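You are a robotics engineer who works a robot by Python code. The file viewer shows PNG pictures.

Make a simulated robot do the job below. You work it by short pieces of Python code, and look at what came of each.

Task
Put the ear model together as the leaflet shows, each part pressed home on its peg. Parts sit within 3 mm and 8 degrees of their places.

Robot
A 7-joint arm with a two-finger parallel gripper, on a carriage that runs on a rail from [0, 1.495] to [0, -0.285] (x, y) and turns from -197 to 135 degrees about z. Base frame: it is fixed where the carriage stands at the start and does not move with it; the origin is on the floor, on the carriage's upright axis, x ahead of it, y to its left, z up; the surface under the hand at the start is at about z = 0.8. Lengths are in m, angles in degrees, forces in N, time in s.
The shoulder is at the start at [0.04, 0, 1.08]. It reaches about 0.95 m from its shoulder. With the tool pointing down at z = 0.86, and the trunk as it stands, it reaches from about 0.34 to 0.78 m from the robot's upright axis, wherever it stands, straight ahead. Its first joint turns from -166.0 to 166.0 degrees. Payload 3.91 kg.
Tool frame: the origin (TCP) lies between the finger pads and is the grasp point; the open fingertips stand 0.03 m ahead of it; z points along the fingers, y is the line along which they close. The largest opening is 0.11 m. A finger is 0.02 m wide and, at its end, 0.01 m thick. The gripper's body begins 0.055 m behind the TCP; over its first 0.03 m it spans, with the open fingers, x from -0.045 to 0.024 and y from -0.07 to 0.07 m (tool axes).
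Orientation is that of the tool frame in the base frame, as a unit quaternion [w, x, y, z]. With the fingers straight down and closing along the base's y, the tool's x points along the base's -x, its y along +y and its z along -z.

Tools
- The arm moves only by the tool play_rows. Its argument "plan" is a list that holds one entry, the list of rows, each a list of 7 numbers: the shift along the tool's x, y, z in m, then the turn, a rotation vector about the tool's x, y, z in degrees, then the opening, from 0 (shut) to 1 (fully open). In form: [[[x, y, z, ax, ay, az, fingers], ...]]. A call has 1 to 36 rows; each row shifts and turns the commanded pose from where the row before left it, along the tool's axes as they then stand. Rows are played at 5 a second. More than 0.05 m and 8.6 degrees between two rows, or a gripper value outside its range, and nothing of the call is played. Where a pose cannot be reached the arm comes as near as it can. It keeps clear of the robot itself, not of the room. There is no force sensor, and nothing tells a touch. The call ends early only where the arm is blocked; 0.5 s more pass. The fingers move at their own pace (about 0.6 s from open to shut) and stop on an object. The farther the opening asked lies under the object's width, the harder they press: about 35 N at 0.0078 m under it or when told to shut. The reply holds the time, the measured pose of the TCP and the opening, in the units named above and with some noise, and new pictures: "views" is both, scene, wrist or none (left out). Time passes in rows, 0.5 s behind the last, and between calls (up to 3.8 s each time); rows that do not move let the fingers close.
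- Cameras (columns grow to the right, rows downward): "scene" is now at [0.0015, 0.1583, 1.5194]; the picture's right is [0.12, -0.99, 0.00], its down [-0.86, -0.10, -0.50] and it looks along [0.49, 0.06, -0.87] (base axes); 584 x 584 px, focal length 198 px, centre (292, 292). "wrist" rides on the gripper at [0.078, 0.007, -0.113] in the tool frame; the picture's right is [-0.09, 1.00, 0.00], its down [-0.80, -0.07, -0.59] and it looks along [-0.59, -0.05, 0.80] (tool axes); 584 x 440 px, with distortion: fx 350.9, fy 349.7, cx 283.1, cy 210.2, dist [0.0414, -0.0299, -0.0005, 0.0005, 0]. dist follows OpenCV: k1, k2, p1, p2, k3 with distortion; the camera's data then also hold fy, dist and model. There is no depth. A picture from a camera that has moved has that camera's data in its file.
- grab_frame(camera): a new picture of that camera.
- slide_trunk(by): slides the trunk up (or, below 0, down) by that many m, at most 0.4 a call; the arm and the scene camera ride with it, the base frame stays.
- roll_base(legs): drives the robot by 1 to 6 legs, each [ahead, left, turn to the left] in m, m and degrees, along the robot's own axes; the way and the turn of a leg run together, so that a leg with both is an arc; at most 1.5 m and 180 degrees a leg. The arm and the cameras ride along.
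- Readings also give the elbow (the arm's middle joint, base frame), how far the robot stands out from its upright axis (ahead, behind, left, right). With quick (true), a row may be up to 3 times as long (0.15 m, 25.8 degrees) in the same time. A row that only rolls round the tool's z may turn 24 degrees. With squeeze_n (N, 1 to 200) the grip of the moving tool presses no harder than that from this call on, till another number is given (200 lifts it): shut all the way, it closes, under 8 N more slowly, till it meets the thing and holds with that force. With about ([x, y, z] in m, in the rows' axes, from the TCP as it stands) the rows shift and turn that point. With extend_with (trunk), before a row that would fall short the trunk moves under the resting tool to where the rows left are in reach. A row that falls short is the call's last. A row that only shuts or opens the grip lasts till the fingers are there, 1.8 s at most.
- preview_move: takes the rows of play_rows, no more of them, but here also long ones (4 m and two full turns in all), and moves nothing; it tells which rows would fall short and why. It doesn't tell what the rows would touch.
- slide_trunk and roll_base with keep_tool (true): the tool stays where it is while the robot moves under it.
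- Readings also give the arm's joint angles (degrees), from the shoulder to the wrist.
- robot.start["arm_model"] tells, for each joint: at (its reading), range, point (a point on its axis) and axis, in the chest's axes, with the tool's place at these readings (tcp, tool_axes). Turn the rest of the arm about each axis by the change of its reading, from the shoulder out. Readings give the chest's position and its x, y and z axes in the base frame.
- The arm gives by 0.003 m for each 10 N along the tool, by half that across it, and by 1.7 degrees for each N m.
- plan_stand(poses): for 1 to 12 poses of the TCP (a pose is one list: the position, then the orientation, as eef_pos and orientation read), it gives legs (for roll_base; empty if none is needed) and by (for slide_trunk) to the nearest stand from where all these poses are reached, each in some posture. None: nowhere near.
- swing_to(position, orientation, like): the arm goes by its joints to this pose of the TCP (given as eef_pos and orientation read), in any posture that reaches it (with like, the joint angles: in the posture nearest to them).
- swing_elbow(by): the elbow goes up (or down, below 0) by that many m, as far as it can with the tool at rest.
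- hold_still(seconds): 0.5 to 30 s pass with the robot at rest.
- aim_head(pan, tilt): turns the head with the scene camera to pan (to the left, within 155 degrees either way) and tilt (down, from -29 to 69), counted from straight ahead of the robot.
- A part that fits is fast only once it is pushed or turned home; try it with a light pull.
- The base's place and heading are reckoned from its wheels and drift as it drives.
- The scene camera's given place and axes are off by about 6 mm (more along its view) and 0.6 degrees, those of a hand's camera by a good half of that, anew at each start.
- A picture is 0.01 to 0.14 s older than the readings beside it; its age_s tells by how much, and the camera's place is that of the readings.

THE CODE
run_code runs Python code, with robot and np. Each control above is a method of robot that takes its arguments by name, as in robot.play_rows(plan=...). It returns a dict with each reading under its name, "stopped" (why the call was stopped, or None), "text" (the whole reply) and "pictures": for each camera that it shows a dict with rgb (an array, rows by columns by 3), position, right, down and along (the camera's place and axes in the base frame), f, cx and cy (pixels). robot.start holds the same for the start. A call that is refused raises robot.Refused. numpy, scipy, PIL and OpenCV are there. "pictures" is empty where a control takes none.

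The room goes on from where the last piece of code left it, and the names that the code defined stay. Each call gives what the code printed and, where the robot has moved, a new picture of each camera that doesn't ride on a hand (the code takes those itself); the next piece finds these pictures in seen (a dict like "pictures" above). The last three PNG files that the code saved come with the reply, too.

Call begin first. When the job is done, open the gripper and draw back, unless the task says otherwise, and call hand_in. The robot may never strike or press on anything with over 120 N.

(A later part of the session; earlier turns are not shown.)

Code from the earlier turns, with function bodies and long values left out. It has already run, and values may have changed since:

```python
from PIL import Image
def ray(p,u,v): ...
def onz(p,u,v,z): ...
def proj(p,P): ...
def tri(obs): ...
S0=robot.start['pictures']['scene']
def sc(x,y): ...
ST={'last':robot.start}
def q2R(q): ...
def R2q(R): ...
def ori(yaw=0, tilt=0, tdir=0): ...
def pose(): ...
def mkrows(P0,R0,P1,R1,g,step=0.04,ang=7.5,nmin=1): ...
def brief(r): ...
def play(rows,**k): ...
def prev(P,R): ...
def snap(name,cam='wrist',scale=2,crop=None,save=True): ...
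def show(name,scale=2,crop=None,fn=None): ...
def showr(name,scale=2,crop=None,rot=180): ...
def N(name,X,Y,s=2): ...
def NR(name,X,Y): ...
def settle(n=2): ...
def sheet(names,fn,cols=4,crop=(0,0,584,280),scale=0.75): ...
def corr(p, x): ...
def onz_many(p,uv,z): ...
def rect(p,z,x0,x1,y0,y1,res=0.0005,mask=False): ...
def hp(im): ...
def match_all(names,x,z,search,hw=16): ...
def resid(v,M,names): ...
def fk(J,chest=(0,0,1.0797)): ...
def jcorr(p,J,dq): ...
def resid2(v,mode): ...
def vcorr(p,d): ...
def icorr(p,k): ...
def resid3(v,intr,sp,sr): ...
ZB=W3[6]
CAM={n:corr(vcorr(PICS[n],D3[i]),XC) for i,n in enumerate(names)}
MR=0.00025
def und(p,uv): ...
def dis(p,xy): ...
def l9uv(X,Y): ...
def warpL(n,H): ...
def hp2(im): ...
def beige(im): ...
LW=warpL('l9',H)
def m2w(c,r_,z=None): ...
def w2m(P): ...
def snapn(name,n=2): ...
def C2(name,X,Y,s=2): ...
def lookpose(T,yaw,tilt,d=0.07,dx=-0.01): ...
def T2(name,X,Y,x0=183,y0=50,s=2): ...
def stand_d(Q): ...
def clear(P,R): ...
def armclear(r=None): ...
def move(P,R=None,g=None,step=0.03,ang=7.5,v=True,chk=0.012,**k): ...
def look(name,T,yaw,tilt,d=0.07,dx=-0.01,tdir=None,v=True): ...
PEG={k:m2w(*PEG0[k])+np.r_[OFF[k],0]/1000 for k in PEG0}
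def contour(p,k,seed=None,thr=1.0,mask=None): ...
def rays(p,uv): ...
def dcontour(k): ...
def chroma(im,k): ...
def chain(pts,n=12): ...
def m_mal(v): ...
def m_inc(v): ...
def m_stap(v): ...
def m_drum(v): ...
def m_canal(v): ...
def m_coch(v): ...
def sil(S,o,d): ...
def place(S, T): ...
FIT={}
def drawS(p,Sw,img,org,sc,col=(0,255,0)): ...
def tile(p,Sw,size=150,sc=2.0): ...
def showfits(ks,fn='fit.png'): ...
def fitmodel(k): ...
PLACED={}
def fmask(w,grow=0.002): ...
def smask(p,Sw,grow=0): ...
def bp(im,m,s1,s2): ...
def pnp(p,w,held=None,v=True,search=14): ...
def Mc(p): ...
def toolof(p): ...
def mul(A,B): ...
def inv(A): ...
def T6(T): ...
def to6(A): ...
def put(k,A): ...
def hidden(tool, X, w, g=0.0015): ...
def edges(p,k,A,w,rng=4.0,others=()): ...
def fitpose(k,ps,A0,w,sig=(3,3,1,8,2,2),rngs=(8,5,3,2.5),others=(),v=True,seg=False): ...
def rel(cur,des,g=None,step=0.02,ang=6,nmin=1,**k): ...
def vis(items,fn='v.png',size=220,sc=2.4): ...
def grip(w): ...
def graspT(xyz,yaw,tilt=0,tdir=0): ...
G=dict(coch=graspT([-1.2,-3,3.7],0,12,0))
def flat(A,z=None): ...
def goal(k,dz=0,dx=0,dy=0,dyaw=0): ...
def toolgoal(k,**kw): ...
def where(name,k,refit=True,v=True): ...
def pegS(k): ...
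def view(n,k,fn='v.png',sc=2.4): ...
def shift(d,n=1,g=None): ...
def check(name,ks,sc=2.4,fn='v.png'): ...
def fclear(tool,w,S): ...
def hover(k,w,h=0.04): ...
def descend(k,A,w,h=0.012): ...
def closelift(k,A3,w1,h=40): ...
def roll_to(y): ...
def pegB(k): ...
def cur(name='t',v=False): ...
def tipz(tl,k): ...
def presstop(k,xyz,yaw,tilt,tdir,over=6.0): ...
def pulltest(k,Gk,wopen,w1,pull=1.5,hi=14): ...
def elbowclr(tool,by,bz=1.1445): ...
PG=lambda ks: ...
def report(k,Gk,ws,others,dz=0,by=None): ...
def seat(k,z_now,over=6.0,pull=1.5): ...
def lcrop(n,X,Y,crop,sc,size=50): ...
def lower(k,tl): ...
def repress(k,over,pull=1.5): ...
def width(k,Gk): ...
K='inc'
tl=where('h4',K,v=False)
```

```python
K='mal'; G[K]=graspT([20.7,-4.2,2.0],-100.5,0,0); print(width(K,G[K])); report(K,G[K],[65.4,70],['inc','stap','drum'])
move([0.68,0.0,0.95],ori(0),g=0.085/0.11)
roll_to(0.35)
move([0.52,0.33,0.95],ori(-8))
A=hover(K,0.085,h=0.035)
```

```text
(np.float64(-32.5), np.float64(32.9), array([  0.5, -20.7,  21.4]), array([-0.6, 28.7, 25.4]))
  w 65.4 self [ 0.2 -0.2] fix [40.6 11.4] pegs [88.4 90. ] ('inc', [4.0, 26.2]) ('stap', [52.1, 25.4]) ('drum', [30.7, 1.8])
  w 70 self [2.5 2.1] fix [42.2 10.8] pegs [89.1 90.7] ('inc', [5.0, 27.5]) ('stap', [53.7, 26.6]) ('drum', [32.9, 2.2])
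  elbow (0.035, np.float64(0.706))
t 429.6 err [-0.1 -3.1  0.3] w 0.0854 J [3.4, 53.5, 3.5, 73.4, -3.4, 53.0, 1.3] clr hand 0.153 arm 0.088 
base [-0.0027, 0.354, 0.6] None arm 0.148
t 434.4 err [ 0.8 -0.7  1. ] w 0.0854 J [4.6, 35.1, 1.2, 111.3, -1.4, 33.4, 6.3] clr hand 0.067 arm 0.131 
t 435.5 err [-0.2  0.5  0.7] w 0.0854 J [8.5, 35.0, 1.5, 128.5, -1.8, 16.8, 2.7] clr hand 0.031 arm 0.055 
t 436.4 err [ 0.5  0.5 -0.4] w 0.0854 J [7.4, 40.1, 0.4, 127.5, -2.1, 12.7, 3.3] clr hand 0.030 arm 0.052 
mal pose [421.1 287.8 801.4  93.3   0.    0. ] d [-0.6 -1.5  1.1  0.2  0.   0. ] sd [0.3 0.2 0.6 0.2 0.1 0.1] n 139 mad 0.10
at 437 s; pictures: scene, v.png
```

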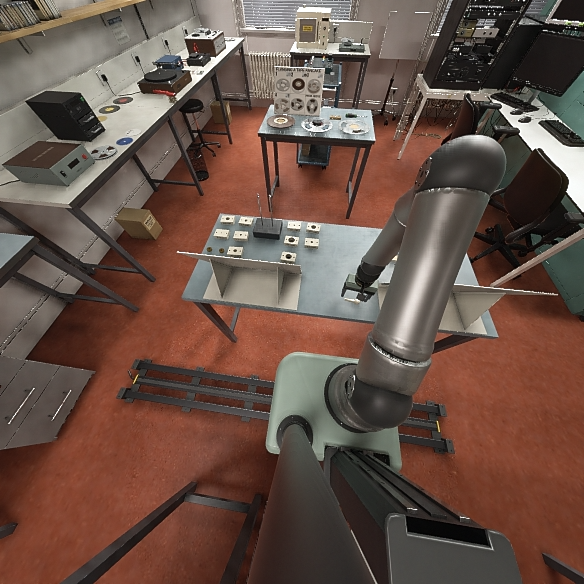

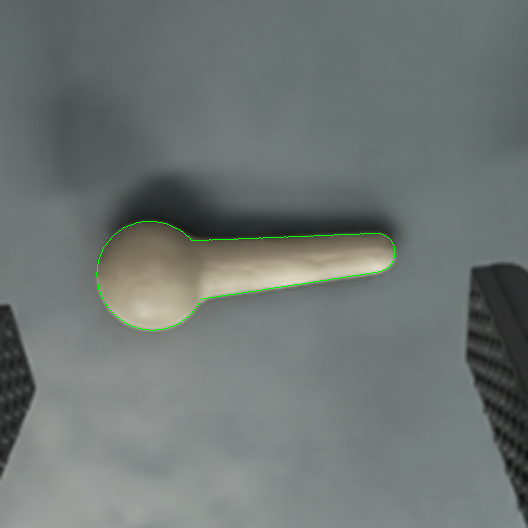

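```python
A3=descend(K,A,0.075); vis([(CAM['g3'],put(K,A3))],size=260,sc=3.2)
```

```text
mal pose [421.5 289.  801.7  93.2   0.    0. ] d [ 0.4  1.2  1.4 -0.1  0.   0. ] sd [0.3 0.2 0.5 0.2 0.1 0.1] n 151 mad 0.08
tool in part [21.  -4.1 43. ] want [20.7 -4.2 30. ] tcp z 0.8433 0.8447
mal pose [420.1 289.5 801.3  93.3   0.   -0. ] d [-1.3  0.5  1.   0.1  0.  -0. ] sd [0.3 0.2 0.5 0.2 0.1 0.1] n 161 mad 0.07
tool in part [20.8 -4.8 29.4] tcp z 0.8307 0.8307
at 439 s; pictures: scene, v.png
```

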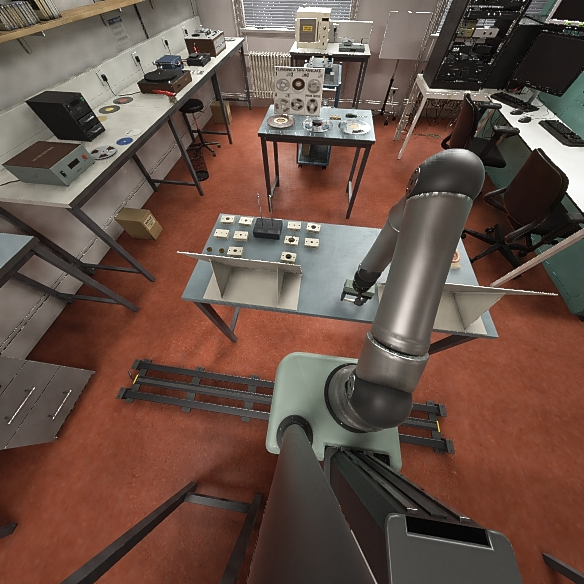

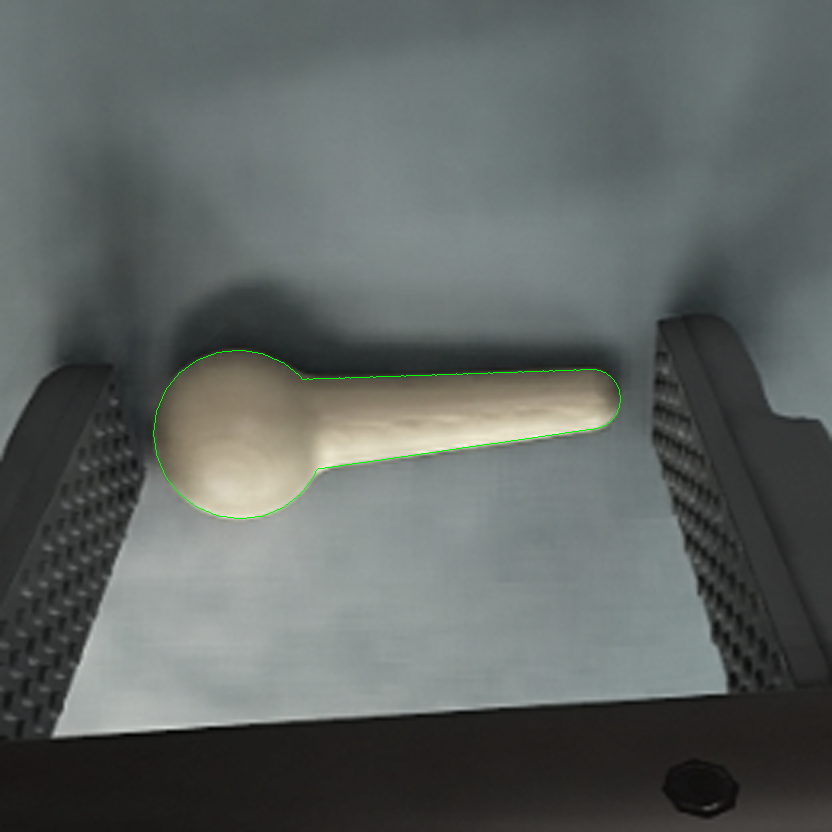

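```python
shift([0,0,-0.6]); snapn('g3'); A3=fitpose(K,[CAM['g3']],flat(A3,0.8003),0.075,sig=(5,5,.6,8,.15,.15)); print(to6(mul(inv(A3),toolof(CAM['g3'])))[:3].round(1),pose()[0]); H3=mul(inv(toolof(CAM['g3'])),A3)
HAND=closelift(K,A3,0.066); print(to6(inv(HAND))[:3],to6(mul(inv(H3),HAND)).round(1))
```

```text
mal pose [420.3 289.2 800.9  93.3   0.   -0. ] d [ 0.2 -0.2  0.6  0.   0.  -0. ] sd [0.3 0.2 0.4 0.2 0.1 0.1] n 159 mad 0.09
[20.6 -4.5 29.6] [0.425  0.3095 0.8306]
grip 0.0659
grip 0.064
mal pose [420.6 288.3 801.4  93.9   1.2   0.1] d [-0.4  0.1  0.2  0.7  0.8  0.1] sd [0.3 0.2 0.4 0.8 1.2 1.5] n 151 mad 0.07
mal pose [419.9 287.9 840.9  94.2   1.6   0.2] d [-0.1  0.1  0.2  0.2  0.4  0.1] sd [0.3 0.3 0.4 0.8 1.3 1.4] n 154 mad 0.07
0.064
[20.9825 -5.2572 28.7675] [ 0.2  0.5  0.4  0.9  0.1 -1.2]
at 444 s; pictures: scene, v.png
```

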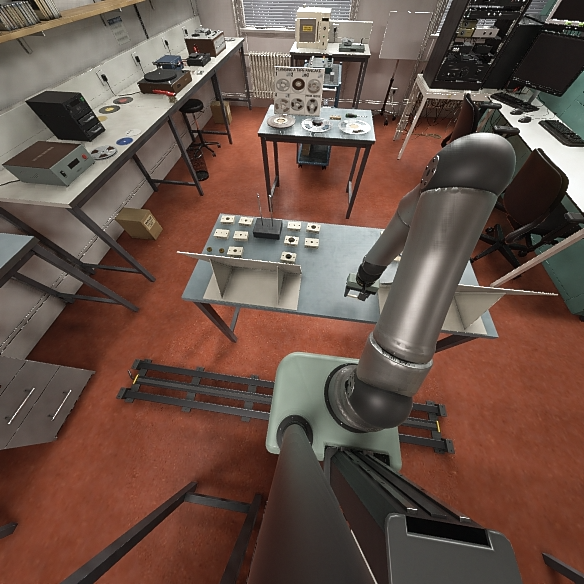

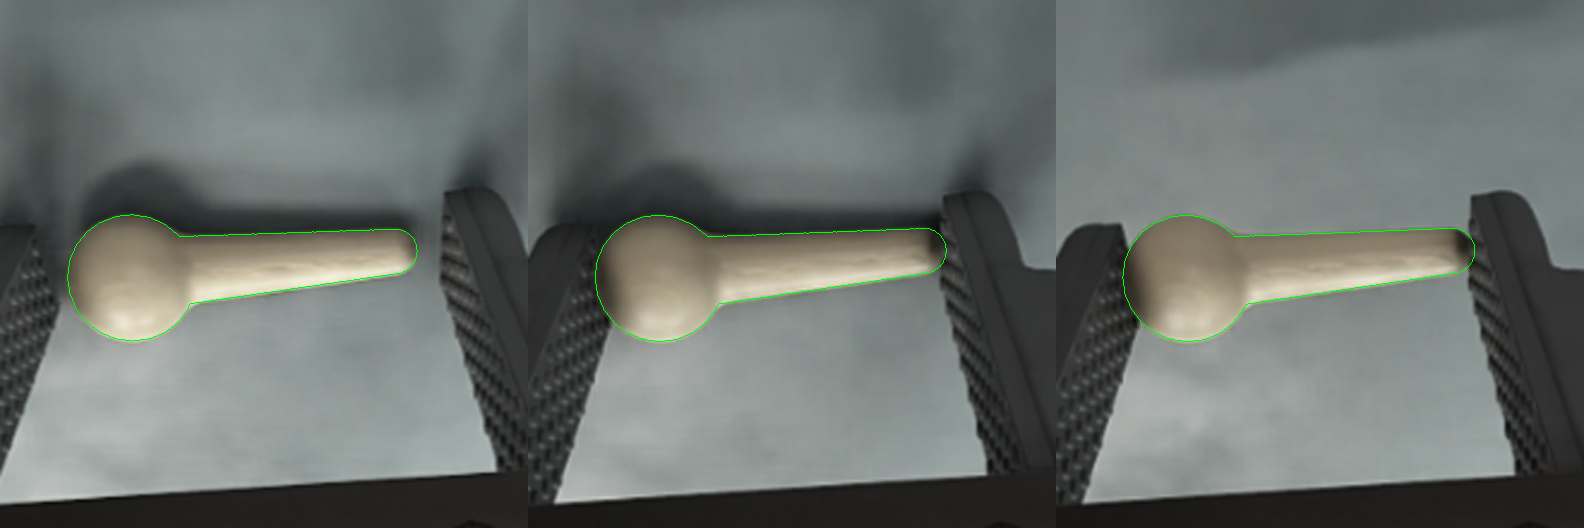

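```python
B=fitpose(K,[CAM['g5']],mul(toolof(CAM['g5']),H3),0.064,sig=(1,1,.2,2,.2,.2),rngs=(4,3,2.5)); HAND=mul(inv(toolof(CAM['g5'])),B); print(to6(inv(HAND))[:3])
report(K,inv(HAND),[64,69],['inc','stap','drum'])
Pt,Rt=toolgoal(K,dz=45); print(Pt)
move([0.62,0.33,0.93],step=0.02); move([0.69,0.33,0.94],Rt,ang=6)
r=robot.swing_elbow(by=0.05); ST['last']=r
roll_to(-0.01)
move(Pt,Rt,step=0.02); r=robot.swing_elbow(by=0.03); ST['last']=r
tl=where('h0',K); view('h0',K)
```

```text
mal pose [420.1 287.7 840.5  93.5   0.4  -0. ] d [-0.3 -0.   0.1  0.2  0.  -0. ] sd [0.2 0.2 0.2 0.3 0.2 0.2] n 150 mad 0.09
[20.6714 -4.8684 29.533 ]
  w 64 self [-0.6 -0.8] fix [39.5 11.8] pegs [88.8 90.5] ('inc', [4.4, 26.5]) ('stap', [51.7, 25.8]) ('drum', [29.8, 0.9])
  w 69 self [1.9 1.7] fix [41.4 11.1] pegs [89.6 91.3] ('inc', [5.4, 27.8]) ('stap', [53.9, 27.0]) ('drum', [32.2, 1.4])
  elbow (0.035, np.float64(0.707))
[ 0.7407 -0.0294  0.8966]
t 446.7 err [ 1.1 -0.9 -0.6] w 0.064 J [4.3, 48.1, 1.5, 88.9, -1.1, 43.0, 5.3] clr hand 0.034 arm 0.156 
t 450.3 err [ 0.6  0.7 -1.2] w 0.064 J [-8.7, 58.2, -20.7, 69.3, 20.9, 56.2, 86.7] clr hand 0.124 arm 0.151 
base [-0.0001, -0.0094, 1.1] None arm 0.082
t 455.1 err [-1.5 -0.4  2.2] w 0.0643 J [-2.2, 69.3, -11.2, 50.7, 11.8, 60.8, 94.2] clr hand 0.128 arm 0.049 
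pnp shift [-0.73  0.45  0.21] rot [ 0.01 -0.06  0.01] n 16113 ncc 0.96 sd [0.28 0.22 0.12]
h0 part-goal (rigid) [-1.1 -0.8 47.7 -0.2 -0.1 -0.2] w 0.0641 arm 0.050
   refit [-0.9 -0.4 48.2 -0.1  0.1 -0.6]
at 456 s; pictures: scene, v.png
```

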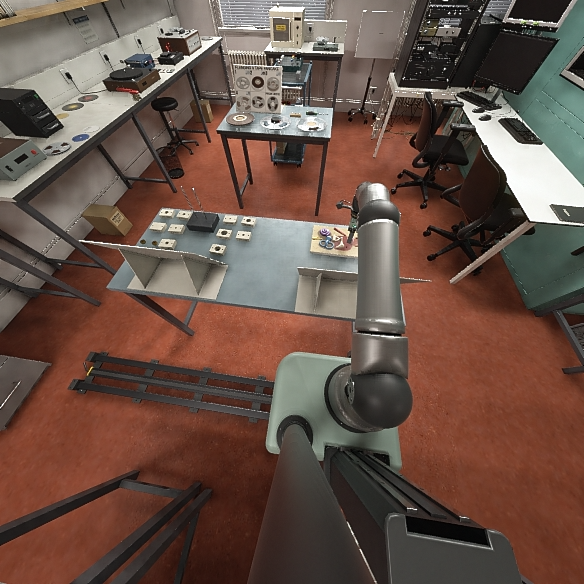

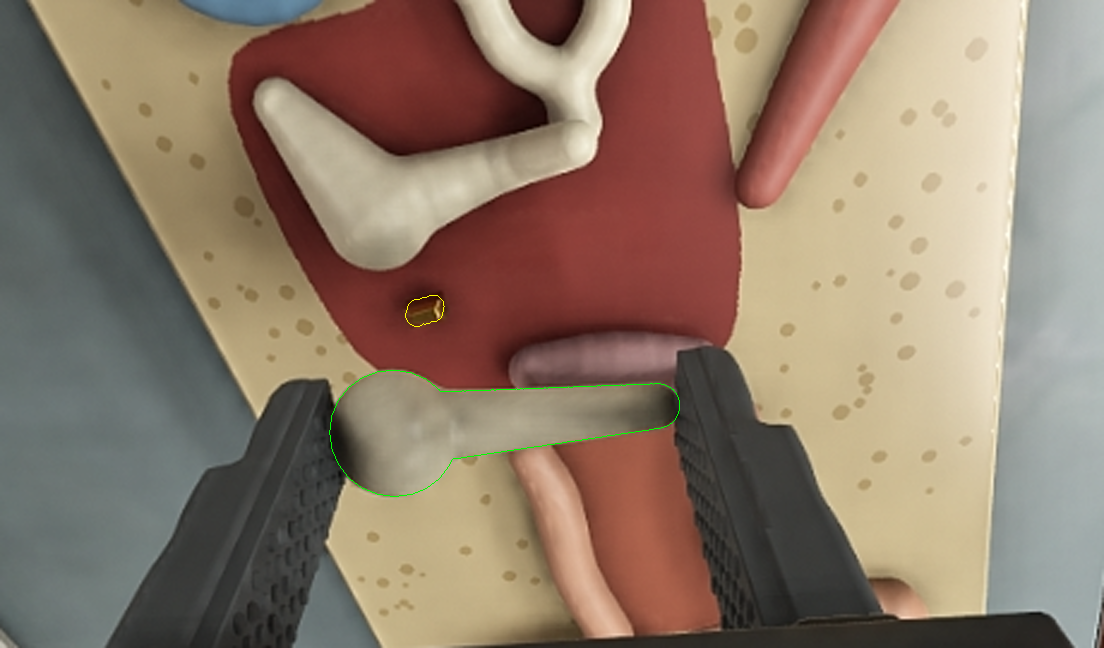

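```python
def lower(k,tl,dyaw=0):
    rel(tl,toolgoal(k,dz=30,dyaw=dyaw),step=0.01); settle(1); tl=where('h1',k,v=False)
    rel(tl,toolgoal(k,dz=18,dyaw=dyaw),step=0.005); settle(1); tl=where('h1',k,v=False)
    rel(tl,toolgoal(k,dz=10,dyaw=dyaw),step=0.005); settle(1); tl=where('h2',k,v=False)
    rel(tl,toolgoal(k,dz=8.5,dyaw=dyaw),step=0.005); settle(1); tl=where('h3',k)
    e=to6(mul(tl,HAND))[:3]-PEG[k]*1000
    shift([-e[0]*.7,-e[1]*.7,5.5-e[2]],3); tl=where('h4',k,v=False)
    shift([0,0,-2.5],2); print('asked 3.0'); tl=where('h4',k,v=False)
    view('h4',k); return tl
tl=lower(K,tl,1.0)
```

```text
h1 part-goal (rigid) [-0.6  0.5 29.2  1.3 -0.1 -0.1] w 0.0641 arm 0.043
   refit [-0.5  0.8 29.6  1.7 -0.  -0.1]
h1 part-goal (rigid) [ 0.4  0.3 19.1  0.8  0.4 -0. ] w 0.0641 arm 0.041
   refit [ 0.4  0.5 19.4  0.9  0.6  0.3]
h2 part-goal (rigid) [ 0.2  0.1  9.5  0.8 -0.1  0.4] w 0.0641 arm 0.036
   refit [0.1 0.3 9.7 0.7 0.1 0.9]
pnp shift [ 0.51 -0.85  0.44] rot [-0.05  0.09  0.07] n 10888 ncc 0.94 sd [0.25 0.22 0.14]
h3 part-goal (rigid) [-0.7 -1.2  8.4  1.3 -0.1 -0.1] w 0.0641 arm 0.038
   refit [-0.7 -0.9  8.7  1.3  0.1  0.1]
h4 part-goal (rigid) [-0.2 -0.2  5.5  1.3 -0.  -0. ] w 0.0641 arm 0.036
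   refit [-0.1  0.1  5.9  1.3  0.1  0. ]
asked 3.0
h4 part-goal (rigid) [ 0.2  0.3  2.9  1.3  0.  -0.1] w 0.0641 arm 0.036
   refit [ 0.4  0.6  3.3  1.5  0.1 -0.5]
at 462 s; pictures: scene, v.png
```

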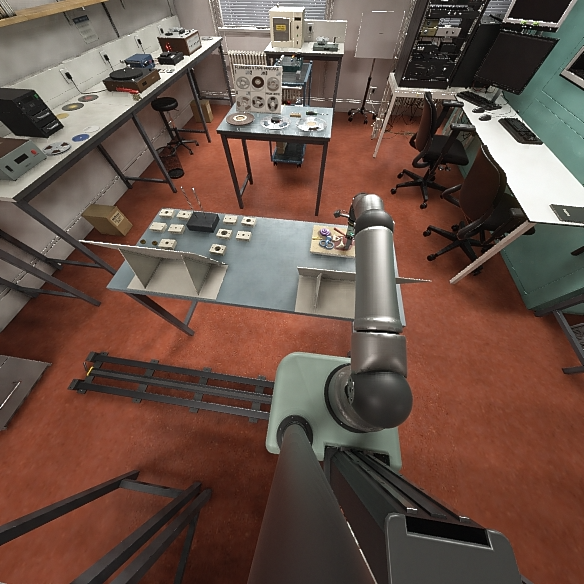

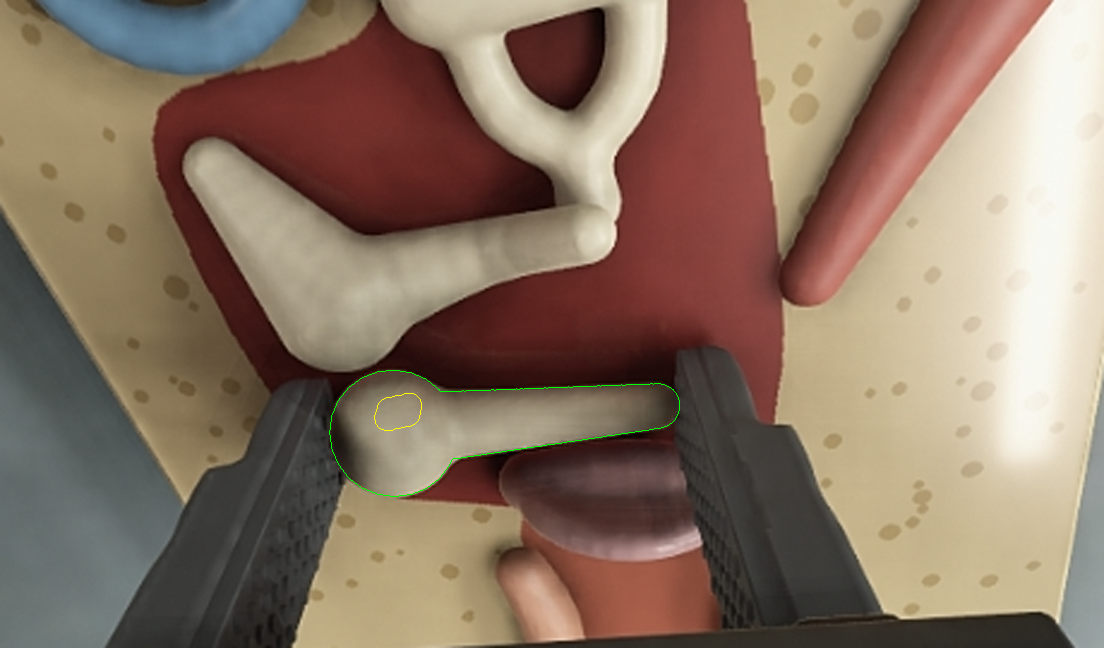

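```python
shift([0,0,-1.3],1); grip(0.071); shift([0,0,36],5); PLACED[K]=np.r_[PEG[K]*1000,0,0,0]
snapn('h7'); check('h7',['mal'],fn='v0.png')
grip(0); presstop(K,(0.3,-1.0,20.5),-100,0,0,7.0)
shift([0,0,8],1)
pulltest(K,graspT([20.9,-3.0,2.6],-99.5,0,0),0.071,0.066,hi=30)
shift([0,0,15],2); snapn('h7'); check('h7',['mal','inc','drum'])
```

```text
grip 0.071
pnp shift [-0.31  0.22  1.23] rot [-0.06 -0.03  0.01] n 14319 ncc 0.97 sd [0.28 0.21 0.12]
mal off goal [ 0.4  1.  -0.1  1.3  0.2  0.3]
grip 0.0
above [ 0.6 -1.3 24.8]
touch [ 0.5 -1.3 20.4]
pressed [ 0.5 -1.4 18.3] cmd z 13.5
grip 0.071
grip 0.0659
grip 0.0643
pull 1.5 mm: from [21.2 -3.2  2.2] to [21.3 -3.2  2.3]
grip 0.0711
pnp shift [-0.17  0.37  0.74] rot [-0.07 -0.05  0.04] n 14354 ncc 0.98 sd [0.28 0.21 0.12]
mal off goal [0.4 0.9 0.1 1.5 0.  0.1]
inc off goal [ 0.6  0.   0.6  0.8 -0.3 -0.3]
drum off goal [ 0.3  1.   0.5 -0.7  0.6 -0.9]
at 488 s; pictures: scene, v0.png, v.png
```

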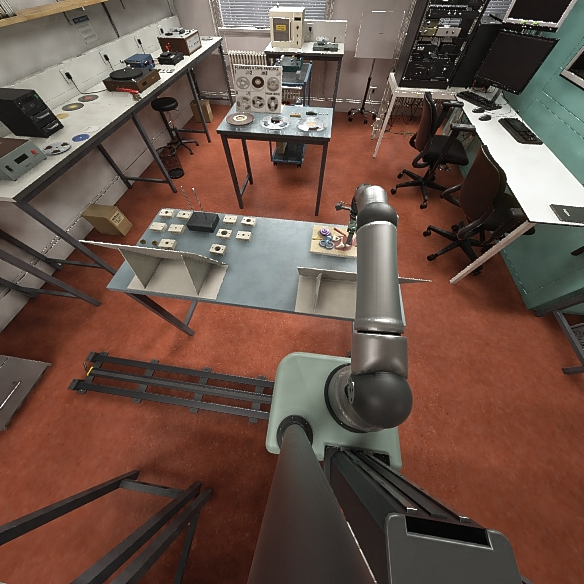

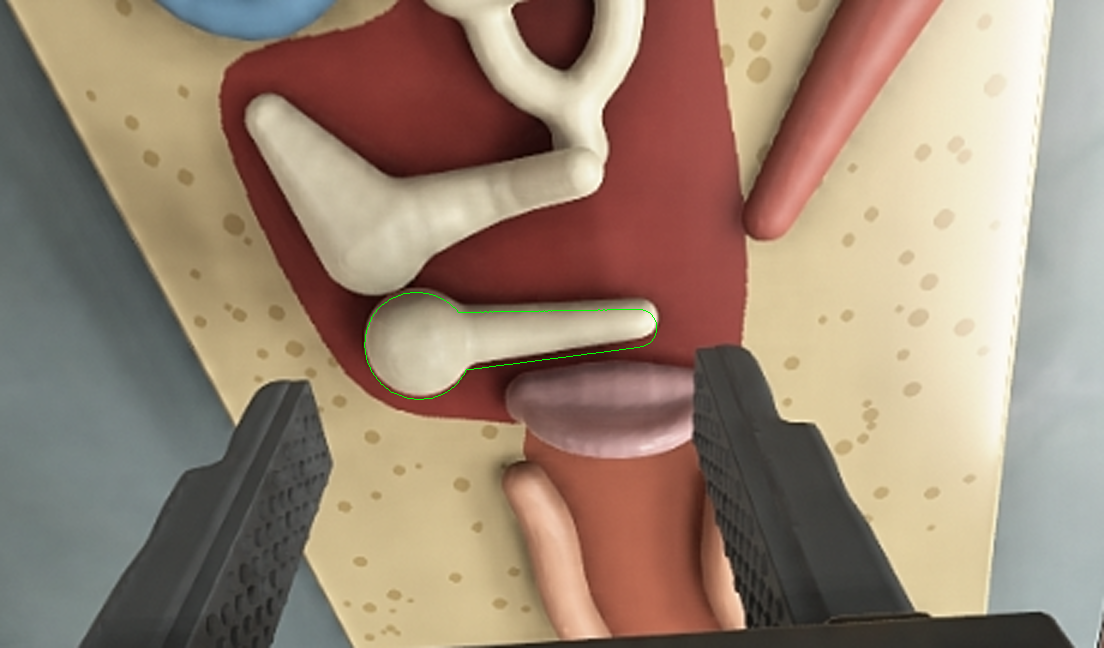

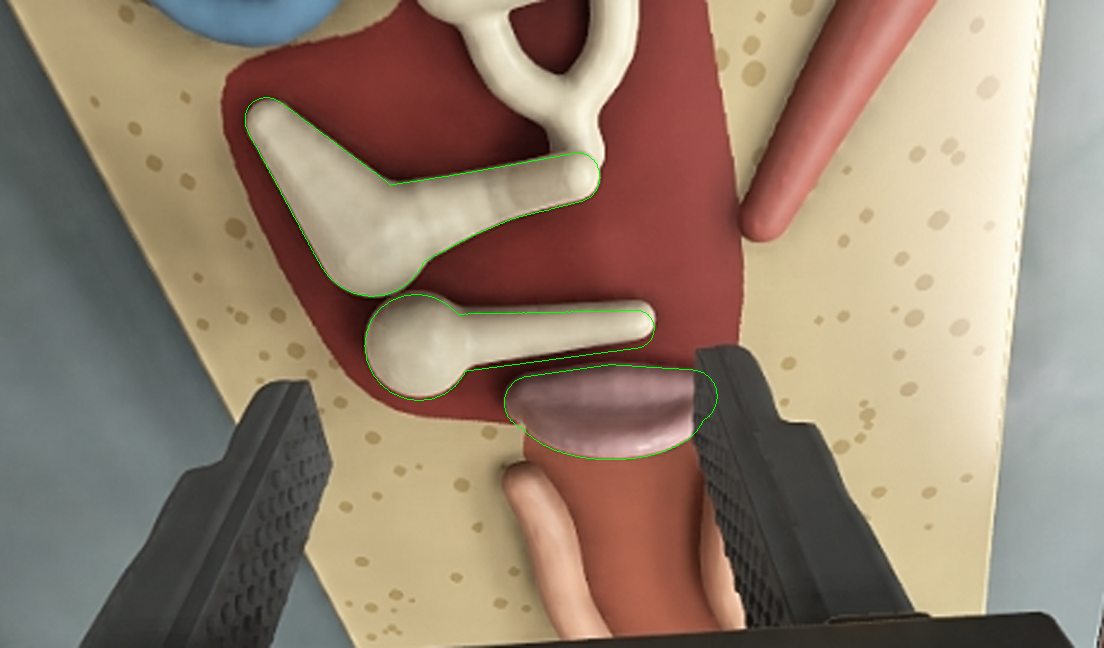

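```python
Gd=graspT([-0.8,0.3,18],-13,6,-13); print(width('drum',Gd)); report('drum',Gd,[8.4,16],['mal','inc','stap'])
for yaw,x in[(0,1),(20,0),(30,0),(40,0)]:
    Gc=graspT([x,-2.5,4.5],yaw,12,0 if yaw==0 else yaw); w=width('coch',Gc); print(yaw,w); report('coch',Gc,[w[1]-w[0],w[1]-w[0]+7],['canal','stap'])
Pd,Rd=mul(goal('drum'),Gd)
move([0.735,-0.04,0.93],g=0.03/0.11); move([0.745,-0.045,0.92],Rd); r=robot.swing_elbow(by=0.03); ST['last']=r
move(Pd+[0,0,0.03],Rd)
pulltest('drum',Gd,0.018,0.0095,hi=16)
snapn('h7'); check('h7',['drum','mal','inc'])
```

```text
(np.float64(-4.2), np.float64(4.1), array([ 9.8, -0. , 24.4]), array([-8.3, -0. , 24.7]))
  w 8.4 self [-0.   0.1] fix [10.7 25.7] pegs [117.9  93.6] ('mal', [19.2, 6.7]) ('inc', [49.9, 30.5]) ('stap', [55.8, 36.9])
  w 16 self [3.8 3.9] fix [ 8.8 29.2] pegs [121.6  90. ] ('mal', [22.6, 6.4]) ('inc', [52.7, 27.3]) ('stap', [59.5, 33.9])
  elbow (0.043, np.float64(0.699))
0 (np.float64(-28.1), np.float64(27.4), array([  2.5, -21.3,  25.4]), array([-1.8, 21.2, 22.9]))
  w 55.5 self [-0.4  0.3] fix [25.8 26.2] pegs [ 76.4 131.1] ('canal', [17.2, 44.2]) ('stap', [4.5, 68.0])
  w 62.5 self [3.1 3.8] fix [23.8 26.1] pegs [ 74.7 134.2] ('canal', [18.0, 47.1]) ('stap', [3.2, 71.5])
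  elbow (0.026, np.float64(0.719))
20 (np.float64(-27.6), np.float64(26.9), array([  0.6, -20.8,  25.4]), array([-3.4, 20.7, 22.9]))
  w 54.5 self [-0.4  0.4] fix [18.  12.4] pegs [ 89.2 120.4] ('canal', [26.4, 33.9]) ('stap', [15.2, 61.1])
  w 61.5 self [3.1 3.9] fix [15.6 11.3] pegs [ 88.9 122.8] ('canal', [28.3, 34.8]) ('stap', [15.2, 64.4])
  elbow (0.024, np.float64(0.721))
30 (np.float64(-27.4), np.float64(26.5), array([ -0. , -20.7,  25.3]), array([-3.7, 20.4, 22.7]))
  w 53.9 self [-0.5  0.4] fix [16.4  8.6] pegs [ 96.5 115. ] ('canal', [31.3, 28.6]) ('stap', [21.2, 56.9])
  w 60.9 self [3.  3.9] fix [13.5  7.2] pegs [ 96.5 116.9] ('canal', [33.6, 28.9]) ('stap', [21.2, 59.9])
  elbow (0.021, np.float64(0.724))
40 (np.float64(-27.3), np.float64(26.1), array([  0.3, -20.6,  25.1]), array([-3.9, 19.9, 22.6]))
  w 53.400000000000006 self [-0.6  0.6] fix [15.8  5.4] pegs [101.5 109.6] ('canal', [36.1, 22.2]) ('stap', [26.1, 52.2])
  w 60.400000000000006 self [2.9 4.1] fix [12.7  3. ] pegs [101.9 111. ] ('canal', [38.7, 22.0]) ('stap', [26.6, 54.8])
  elbow (0.017, np.float64(0.729))
t 489.2 err [-1.2  0.2 -0.4] w 0.0306 J [-1.6, 65.6, -11.6, 53.1, 11.9, 62.4, 91.7] clr hand 0.148 arm 0.059 
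t 492.1 err [-0.2  0.5  0.7] w 0.0306 J [5.4, 64.1, 4.2, 57.3, -6.2, 53.0, 13.5] clr hand 0.158 arm 0.064 
t 493.2 err [-0.5  0.3  0.7] w 0.0306 J [5.6, 68.6, 4.1, 51.7, -6.1, 54.0, 13.0] clr hand 0.183 arm 0.052 
grip 0.0184
grip 0.0086
grip 0.0047
pull 1.5 mm: from [-1.2  0.6 18.4] to [-1.2  0.6 18.4]
grip 0.0176
pnp shift [-0.63  0.16  0.61] rot [ 0.03 -0.03  0.03] n 10685 ncc 0.97 sd [0.27 0.29 0.19]
drum off goal [-0.   0.1 -0.7 -0.7 -0.3 -0.1]
mal off goal [-0.4  0.3 -0.   1.6  0.2 -0.2]
inc off goal [ 0.1 -0.2  0.6  0.8  0.   0.5]
at 504 s; pictures: scene, v.png
```

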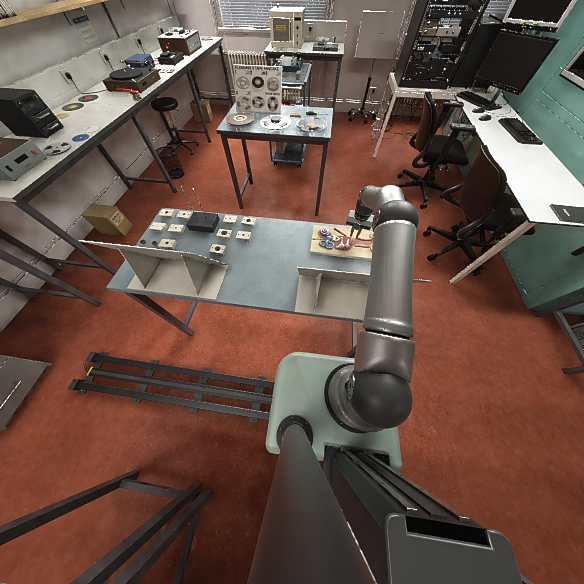

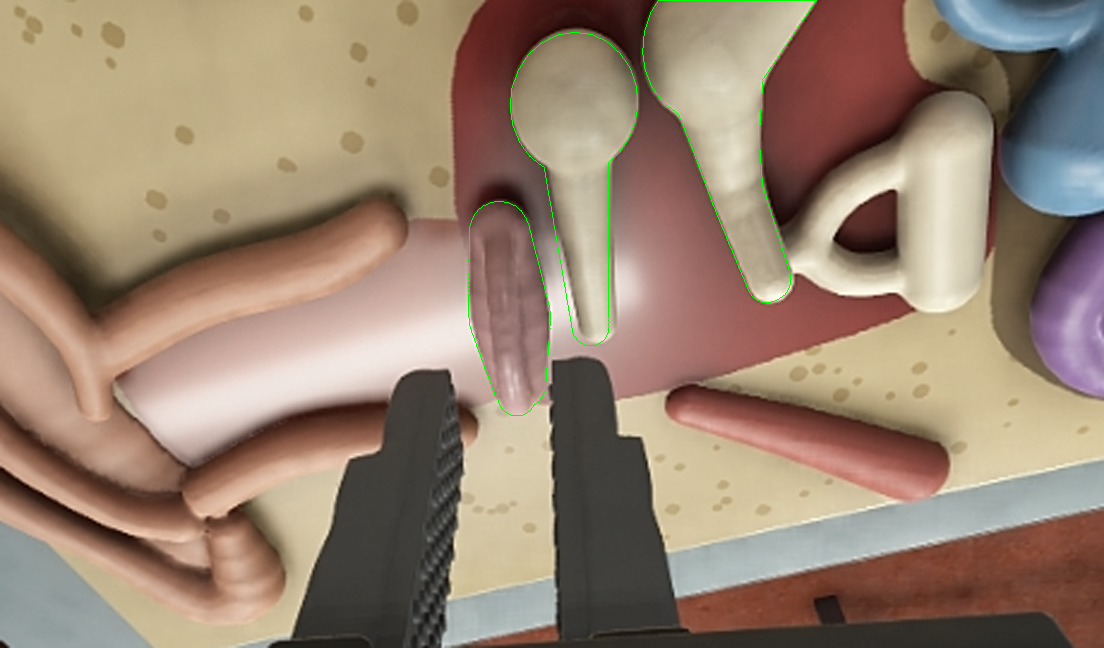

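```python
Gc=graspT([0.5,-2.9,5.0],12,14,12); w=width('coch',Gc); print(w); report('coch',Gc,[55,63],['canal','stap'])
Pd,Rd=mul(goal('coch'),Gc)
move([0.76,-0.01,0.93],Rd,g=0.064/0.11)
roll_to(0.08)
move(Pd+[0,0,0.045],Rd); r=robot.swing_elbow(by=0.03); ST['last']=r; print(armclear())
pulltest('coch',Gc,0.064,0.056,hi=28); print(armclear())
shift([0,0,20],2); snapn('h7'); check('h7',['coch'])
```

```text
(np.float64(-27.3), np.float64(27.6), array([  1.3, -20.5,  25.9]), array([-2.4, 21.4, 23.3]))
  w 55 self [ 0.2 -0.1] fix [21.  17.1] pegs [ 82.9 124.2] ('canal', [22.6, 37.6]) ('stap', [10.5, 63.7])
  w 63 self [4.2 3.9] fix [18.5 16.4] pegs [ 81.9 127.2] ('canal', [24.4, 39.3]) ('stap', [9.9, 67.6])
  elbow (0.031, np.float64(0.712))
t 505.3 err [ 1.1 -0.9 -0.6] w 0.0635 J [7.7, 61.8, 11.6, 62.2, -9.8, 43.0, -8.5] clr hand 0.177 arm 0.070 
base [0.0019, 0.0796, 1.0] None arm 0.070
t 507.4 err [-1.4 -1.2  1. ] w 0.0635 J [5.8, 70.8, 11.4, 48.2, -9.8, 48.0, -9.0] clr hand 0.182 arm 0.044 
0.04457142857142865
grip 0.0635
grip 0.0555
grip 0.0531
pull 1.5 mm: from [ 0.6 -2.6  5.6] to [ 0.5 -2.6  5.6]
grip 0.0643
0.03934285714285729
pnp shift [ 0.47 -0.31 -0.46] rot [0.04 0.03 0.04] n 10159 ncc 0.85 sd [0.35 0.44 0.35]
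coch off goal [-0.3 -0.  -0.2 -0.6 -1.1 -1.4]
at 522 s; pictures: scene, v.png
```

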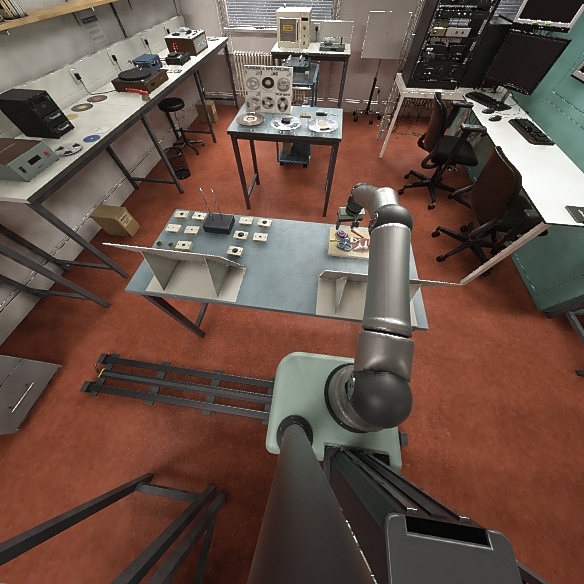

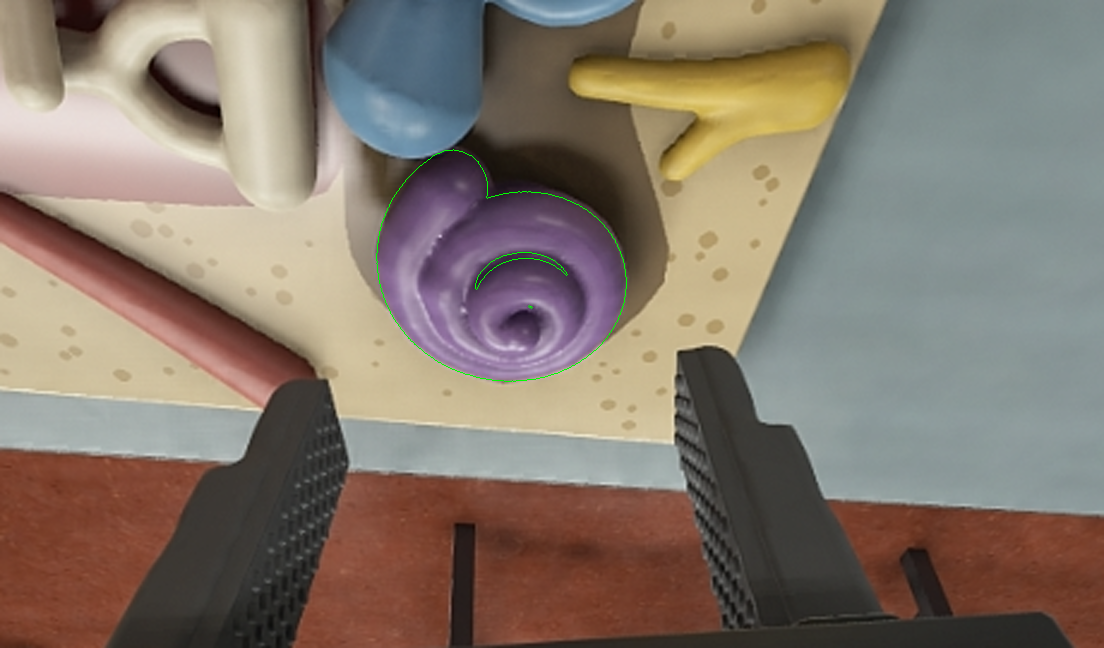

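```python
move([0.745,0.03,0.97],ori(0),g=1.0); roll_to(0.0)
for n,P,y in[('f0',[0.745,0.02,0.99],0),('f1',[0.75,0.0,0.99],80),('f2',[0.75,0.045,0.99],-80)]:
    if n=='f2': move(P,ori(0),v=False)
    move(P,ori(y)); settle(2); snapn(n); CAM[n]=pnp(CAM[n],0.11)
for k in PEG:
    oth=[place(FIT[j]['S'],T) for j,T in PLACED.items() if j!=k]
    B=fitpose(k,[CAM[n] for n in['f0','f1','f2']],goal(k),0.11,sig=(3,3,3,6,3,3),rngs=(4,3,2.5),others=oth,v=False); print(k,'off goal mm/deg',(to6(B)-np.r_[PEG[k]*1000,0,0,0]).round(1))
a=rect(CAM['f0'],ZB+0.007,0.675,0.85,-0.08,0.1425,MR); b=np.clip(LW[100:800,560:1450]*1.4,0,255).astype(np.uint8)
Image.fromarray(np.hstack([a[:700,:890],b])).save('v.png')
move([0.68,0.0,1.05],ori(0)); r=move([0.60,-0.08,1.20],ori(0)); print(r['text'])
Image.fromarray(np.vstack([np.array(Image.fromarray(p_['rgb']).crop((50,170,450,340)).resize((1400,595),Image.LANCZOS)) for p_ in(S0,)])).save('s0.png')
```

```text
t 522.8 err [-0.8 -0.8 -0.3] w 0.1098 J [8.0, 64.5, 7.5, 48.1, -7.4, 67.7, -0.9] clr hand 0.196 arm 0.062 
base [-0.0021, -0.0055, 0.8] None arm 0.062
t 525.3 err [ 1.3 -0.3  3.8] w 0.1098 J [2.2, 63.3, 7.4, 46.7, -7.1, 70.5, 4.6] clr hand 0.217 arm 0.066 
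pnp shift [ 0.02  0.86 -0.2 ] rot [-0.08  0.04 -0.01] n 20936 ncc 0.94 sd [0.41 0.42 0.17]
t 529.1 err [-0.3  1.  -1.7] w 0.1098 J [8.5, 65.4, 20.5, 45.3, -19.5, 71.6, -72.6] clr hand 0.202 arm 0.060 
pnp shift [ 0.69 -0.01  0.68] rot [ 0.01 -0.    0.04] n 22927 ncc 0.97 sd [0.23 0.18 0.12]
t 534.7 err [-0.4 -0.8  1.2] w 0.1098 J [-5.3, 64.6, -7.5, 44.6, 7.4, 71.1, 80.7] clr hand 0.202 arm 0.062 
pnp shift [ 0.5   1.12 -0.13] rot [-0.04  0.06  0.05] n 25072 ncc 0.96 sd [0.3  0.22 0.17]
coch off goal mm/deg [ 0.4 -0.1 -0.6 -1.6 -2.1 -2.9]
canal off goal mm/deg [ 0.5  0.  -1.3  0.9  0.2  0.7]
stap off goal mm/deg [ 0.3  0.1 -0.9 -0.6 -1.  -0.2]
drum off goal mm/deg [ 0.3  0.  -0.5 -0.8 -0.3 -1.6]
inc off goal mm/deg [ 0.4 -0.2  0.2  0.7 -0.2  0. ]
mal off goal mm/deg [ 0.1  0.3 -1.3  1.6  0.4 -0.5]
t 537.8 err [ 1.6  1.  -0.1] w 0.1098 J [6.4, 47.2, 9.8, 69.2, -7.9, 64.5, 4.6] clr hand 0.200 arm 0.107 
t 539.7 err [-1.7  1.2 -0.1] w 0.1098 J [15.7, 27.7, 9.9, 78.6, -4.6, 74.2, -4.4] clr hand 0.204 arm 0.144 
t: 539.7
eef_pos: [0.5983, -0.0788, 1.1999]
orientation: [0.0, 0.005, 1.0, 0.001]
gripper_width: 0.1098
joint angles: [15.7, 27.7, 9.9, 78.6, -4.6, 74.2, -4.4]
elbow: [0.2429, -0.0472, 1.4656]
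joints allow a turn about the tool's z of: [190.0, -200.0]
trunk travel left (down, up): [-0.592, -0.002]
robot x, y, heading: [-0.0021, -0.006, 0.8]
stands out: [0.644, 0.209, 1.707, 0.497]
chest position: [0.0009, -0.0007, 1.1473]
chest axes: [[0.9999, 0.0154, -0.0004], [-0.0154, 0.9999, 0.0], [0.0004, 0.0, 1.0]]
head pan, tilt: [6.8, 60.1]
at 540 s; pictures: scene, v.png, s0.png
```

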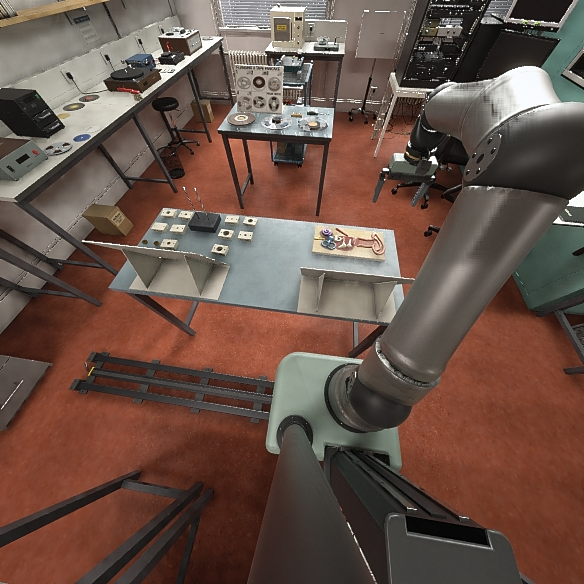

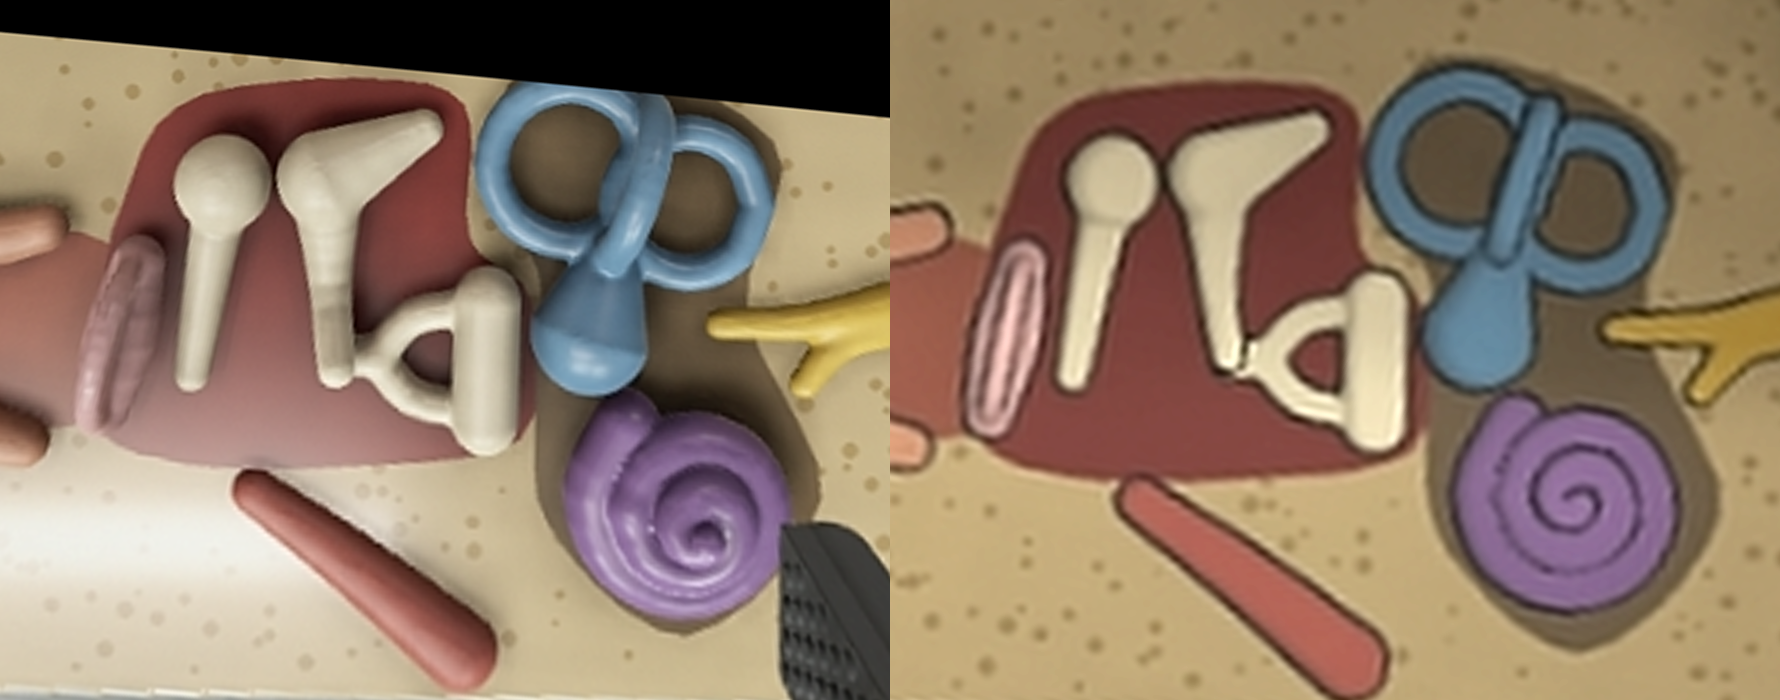

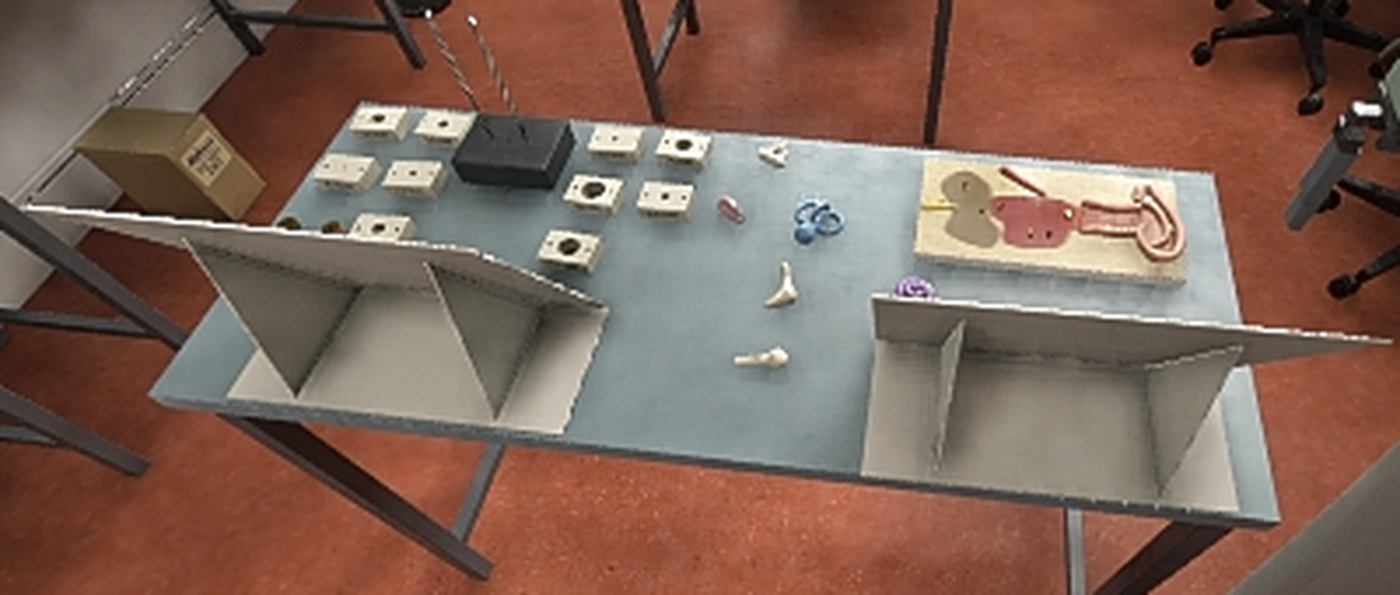

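Request:
hand_in()

```text
Handed in.
```

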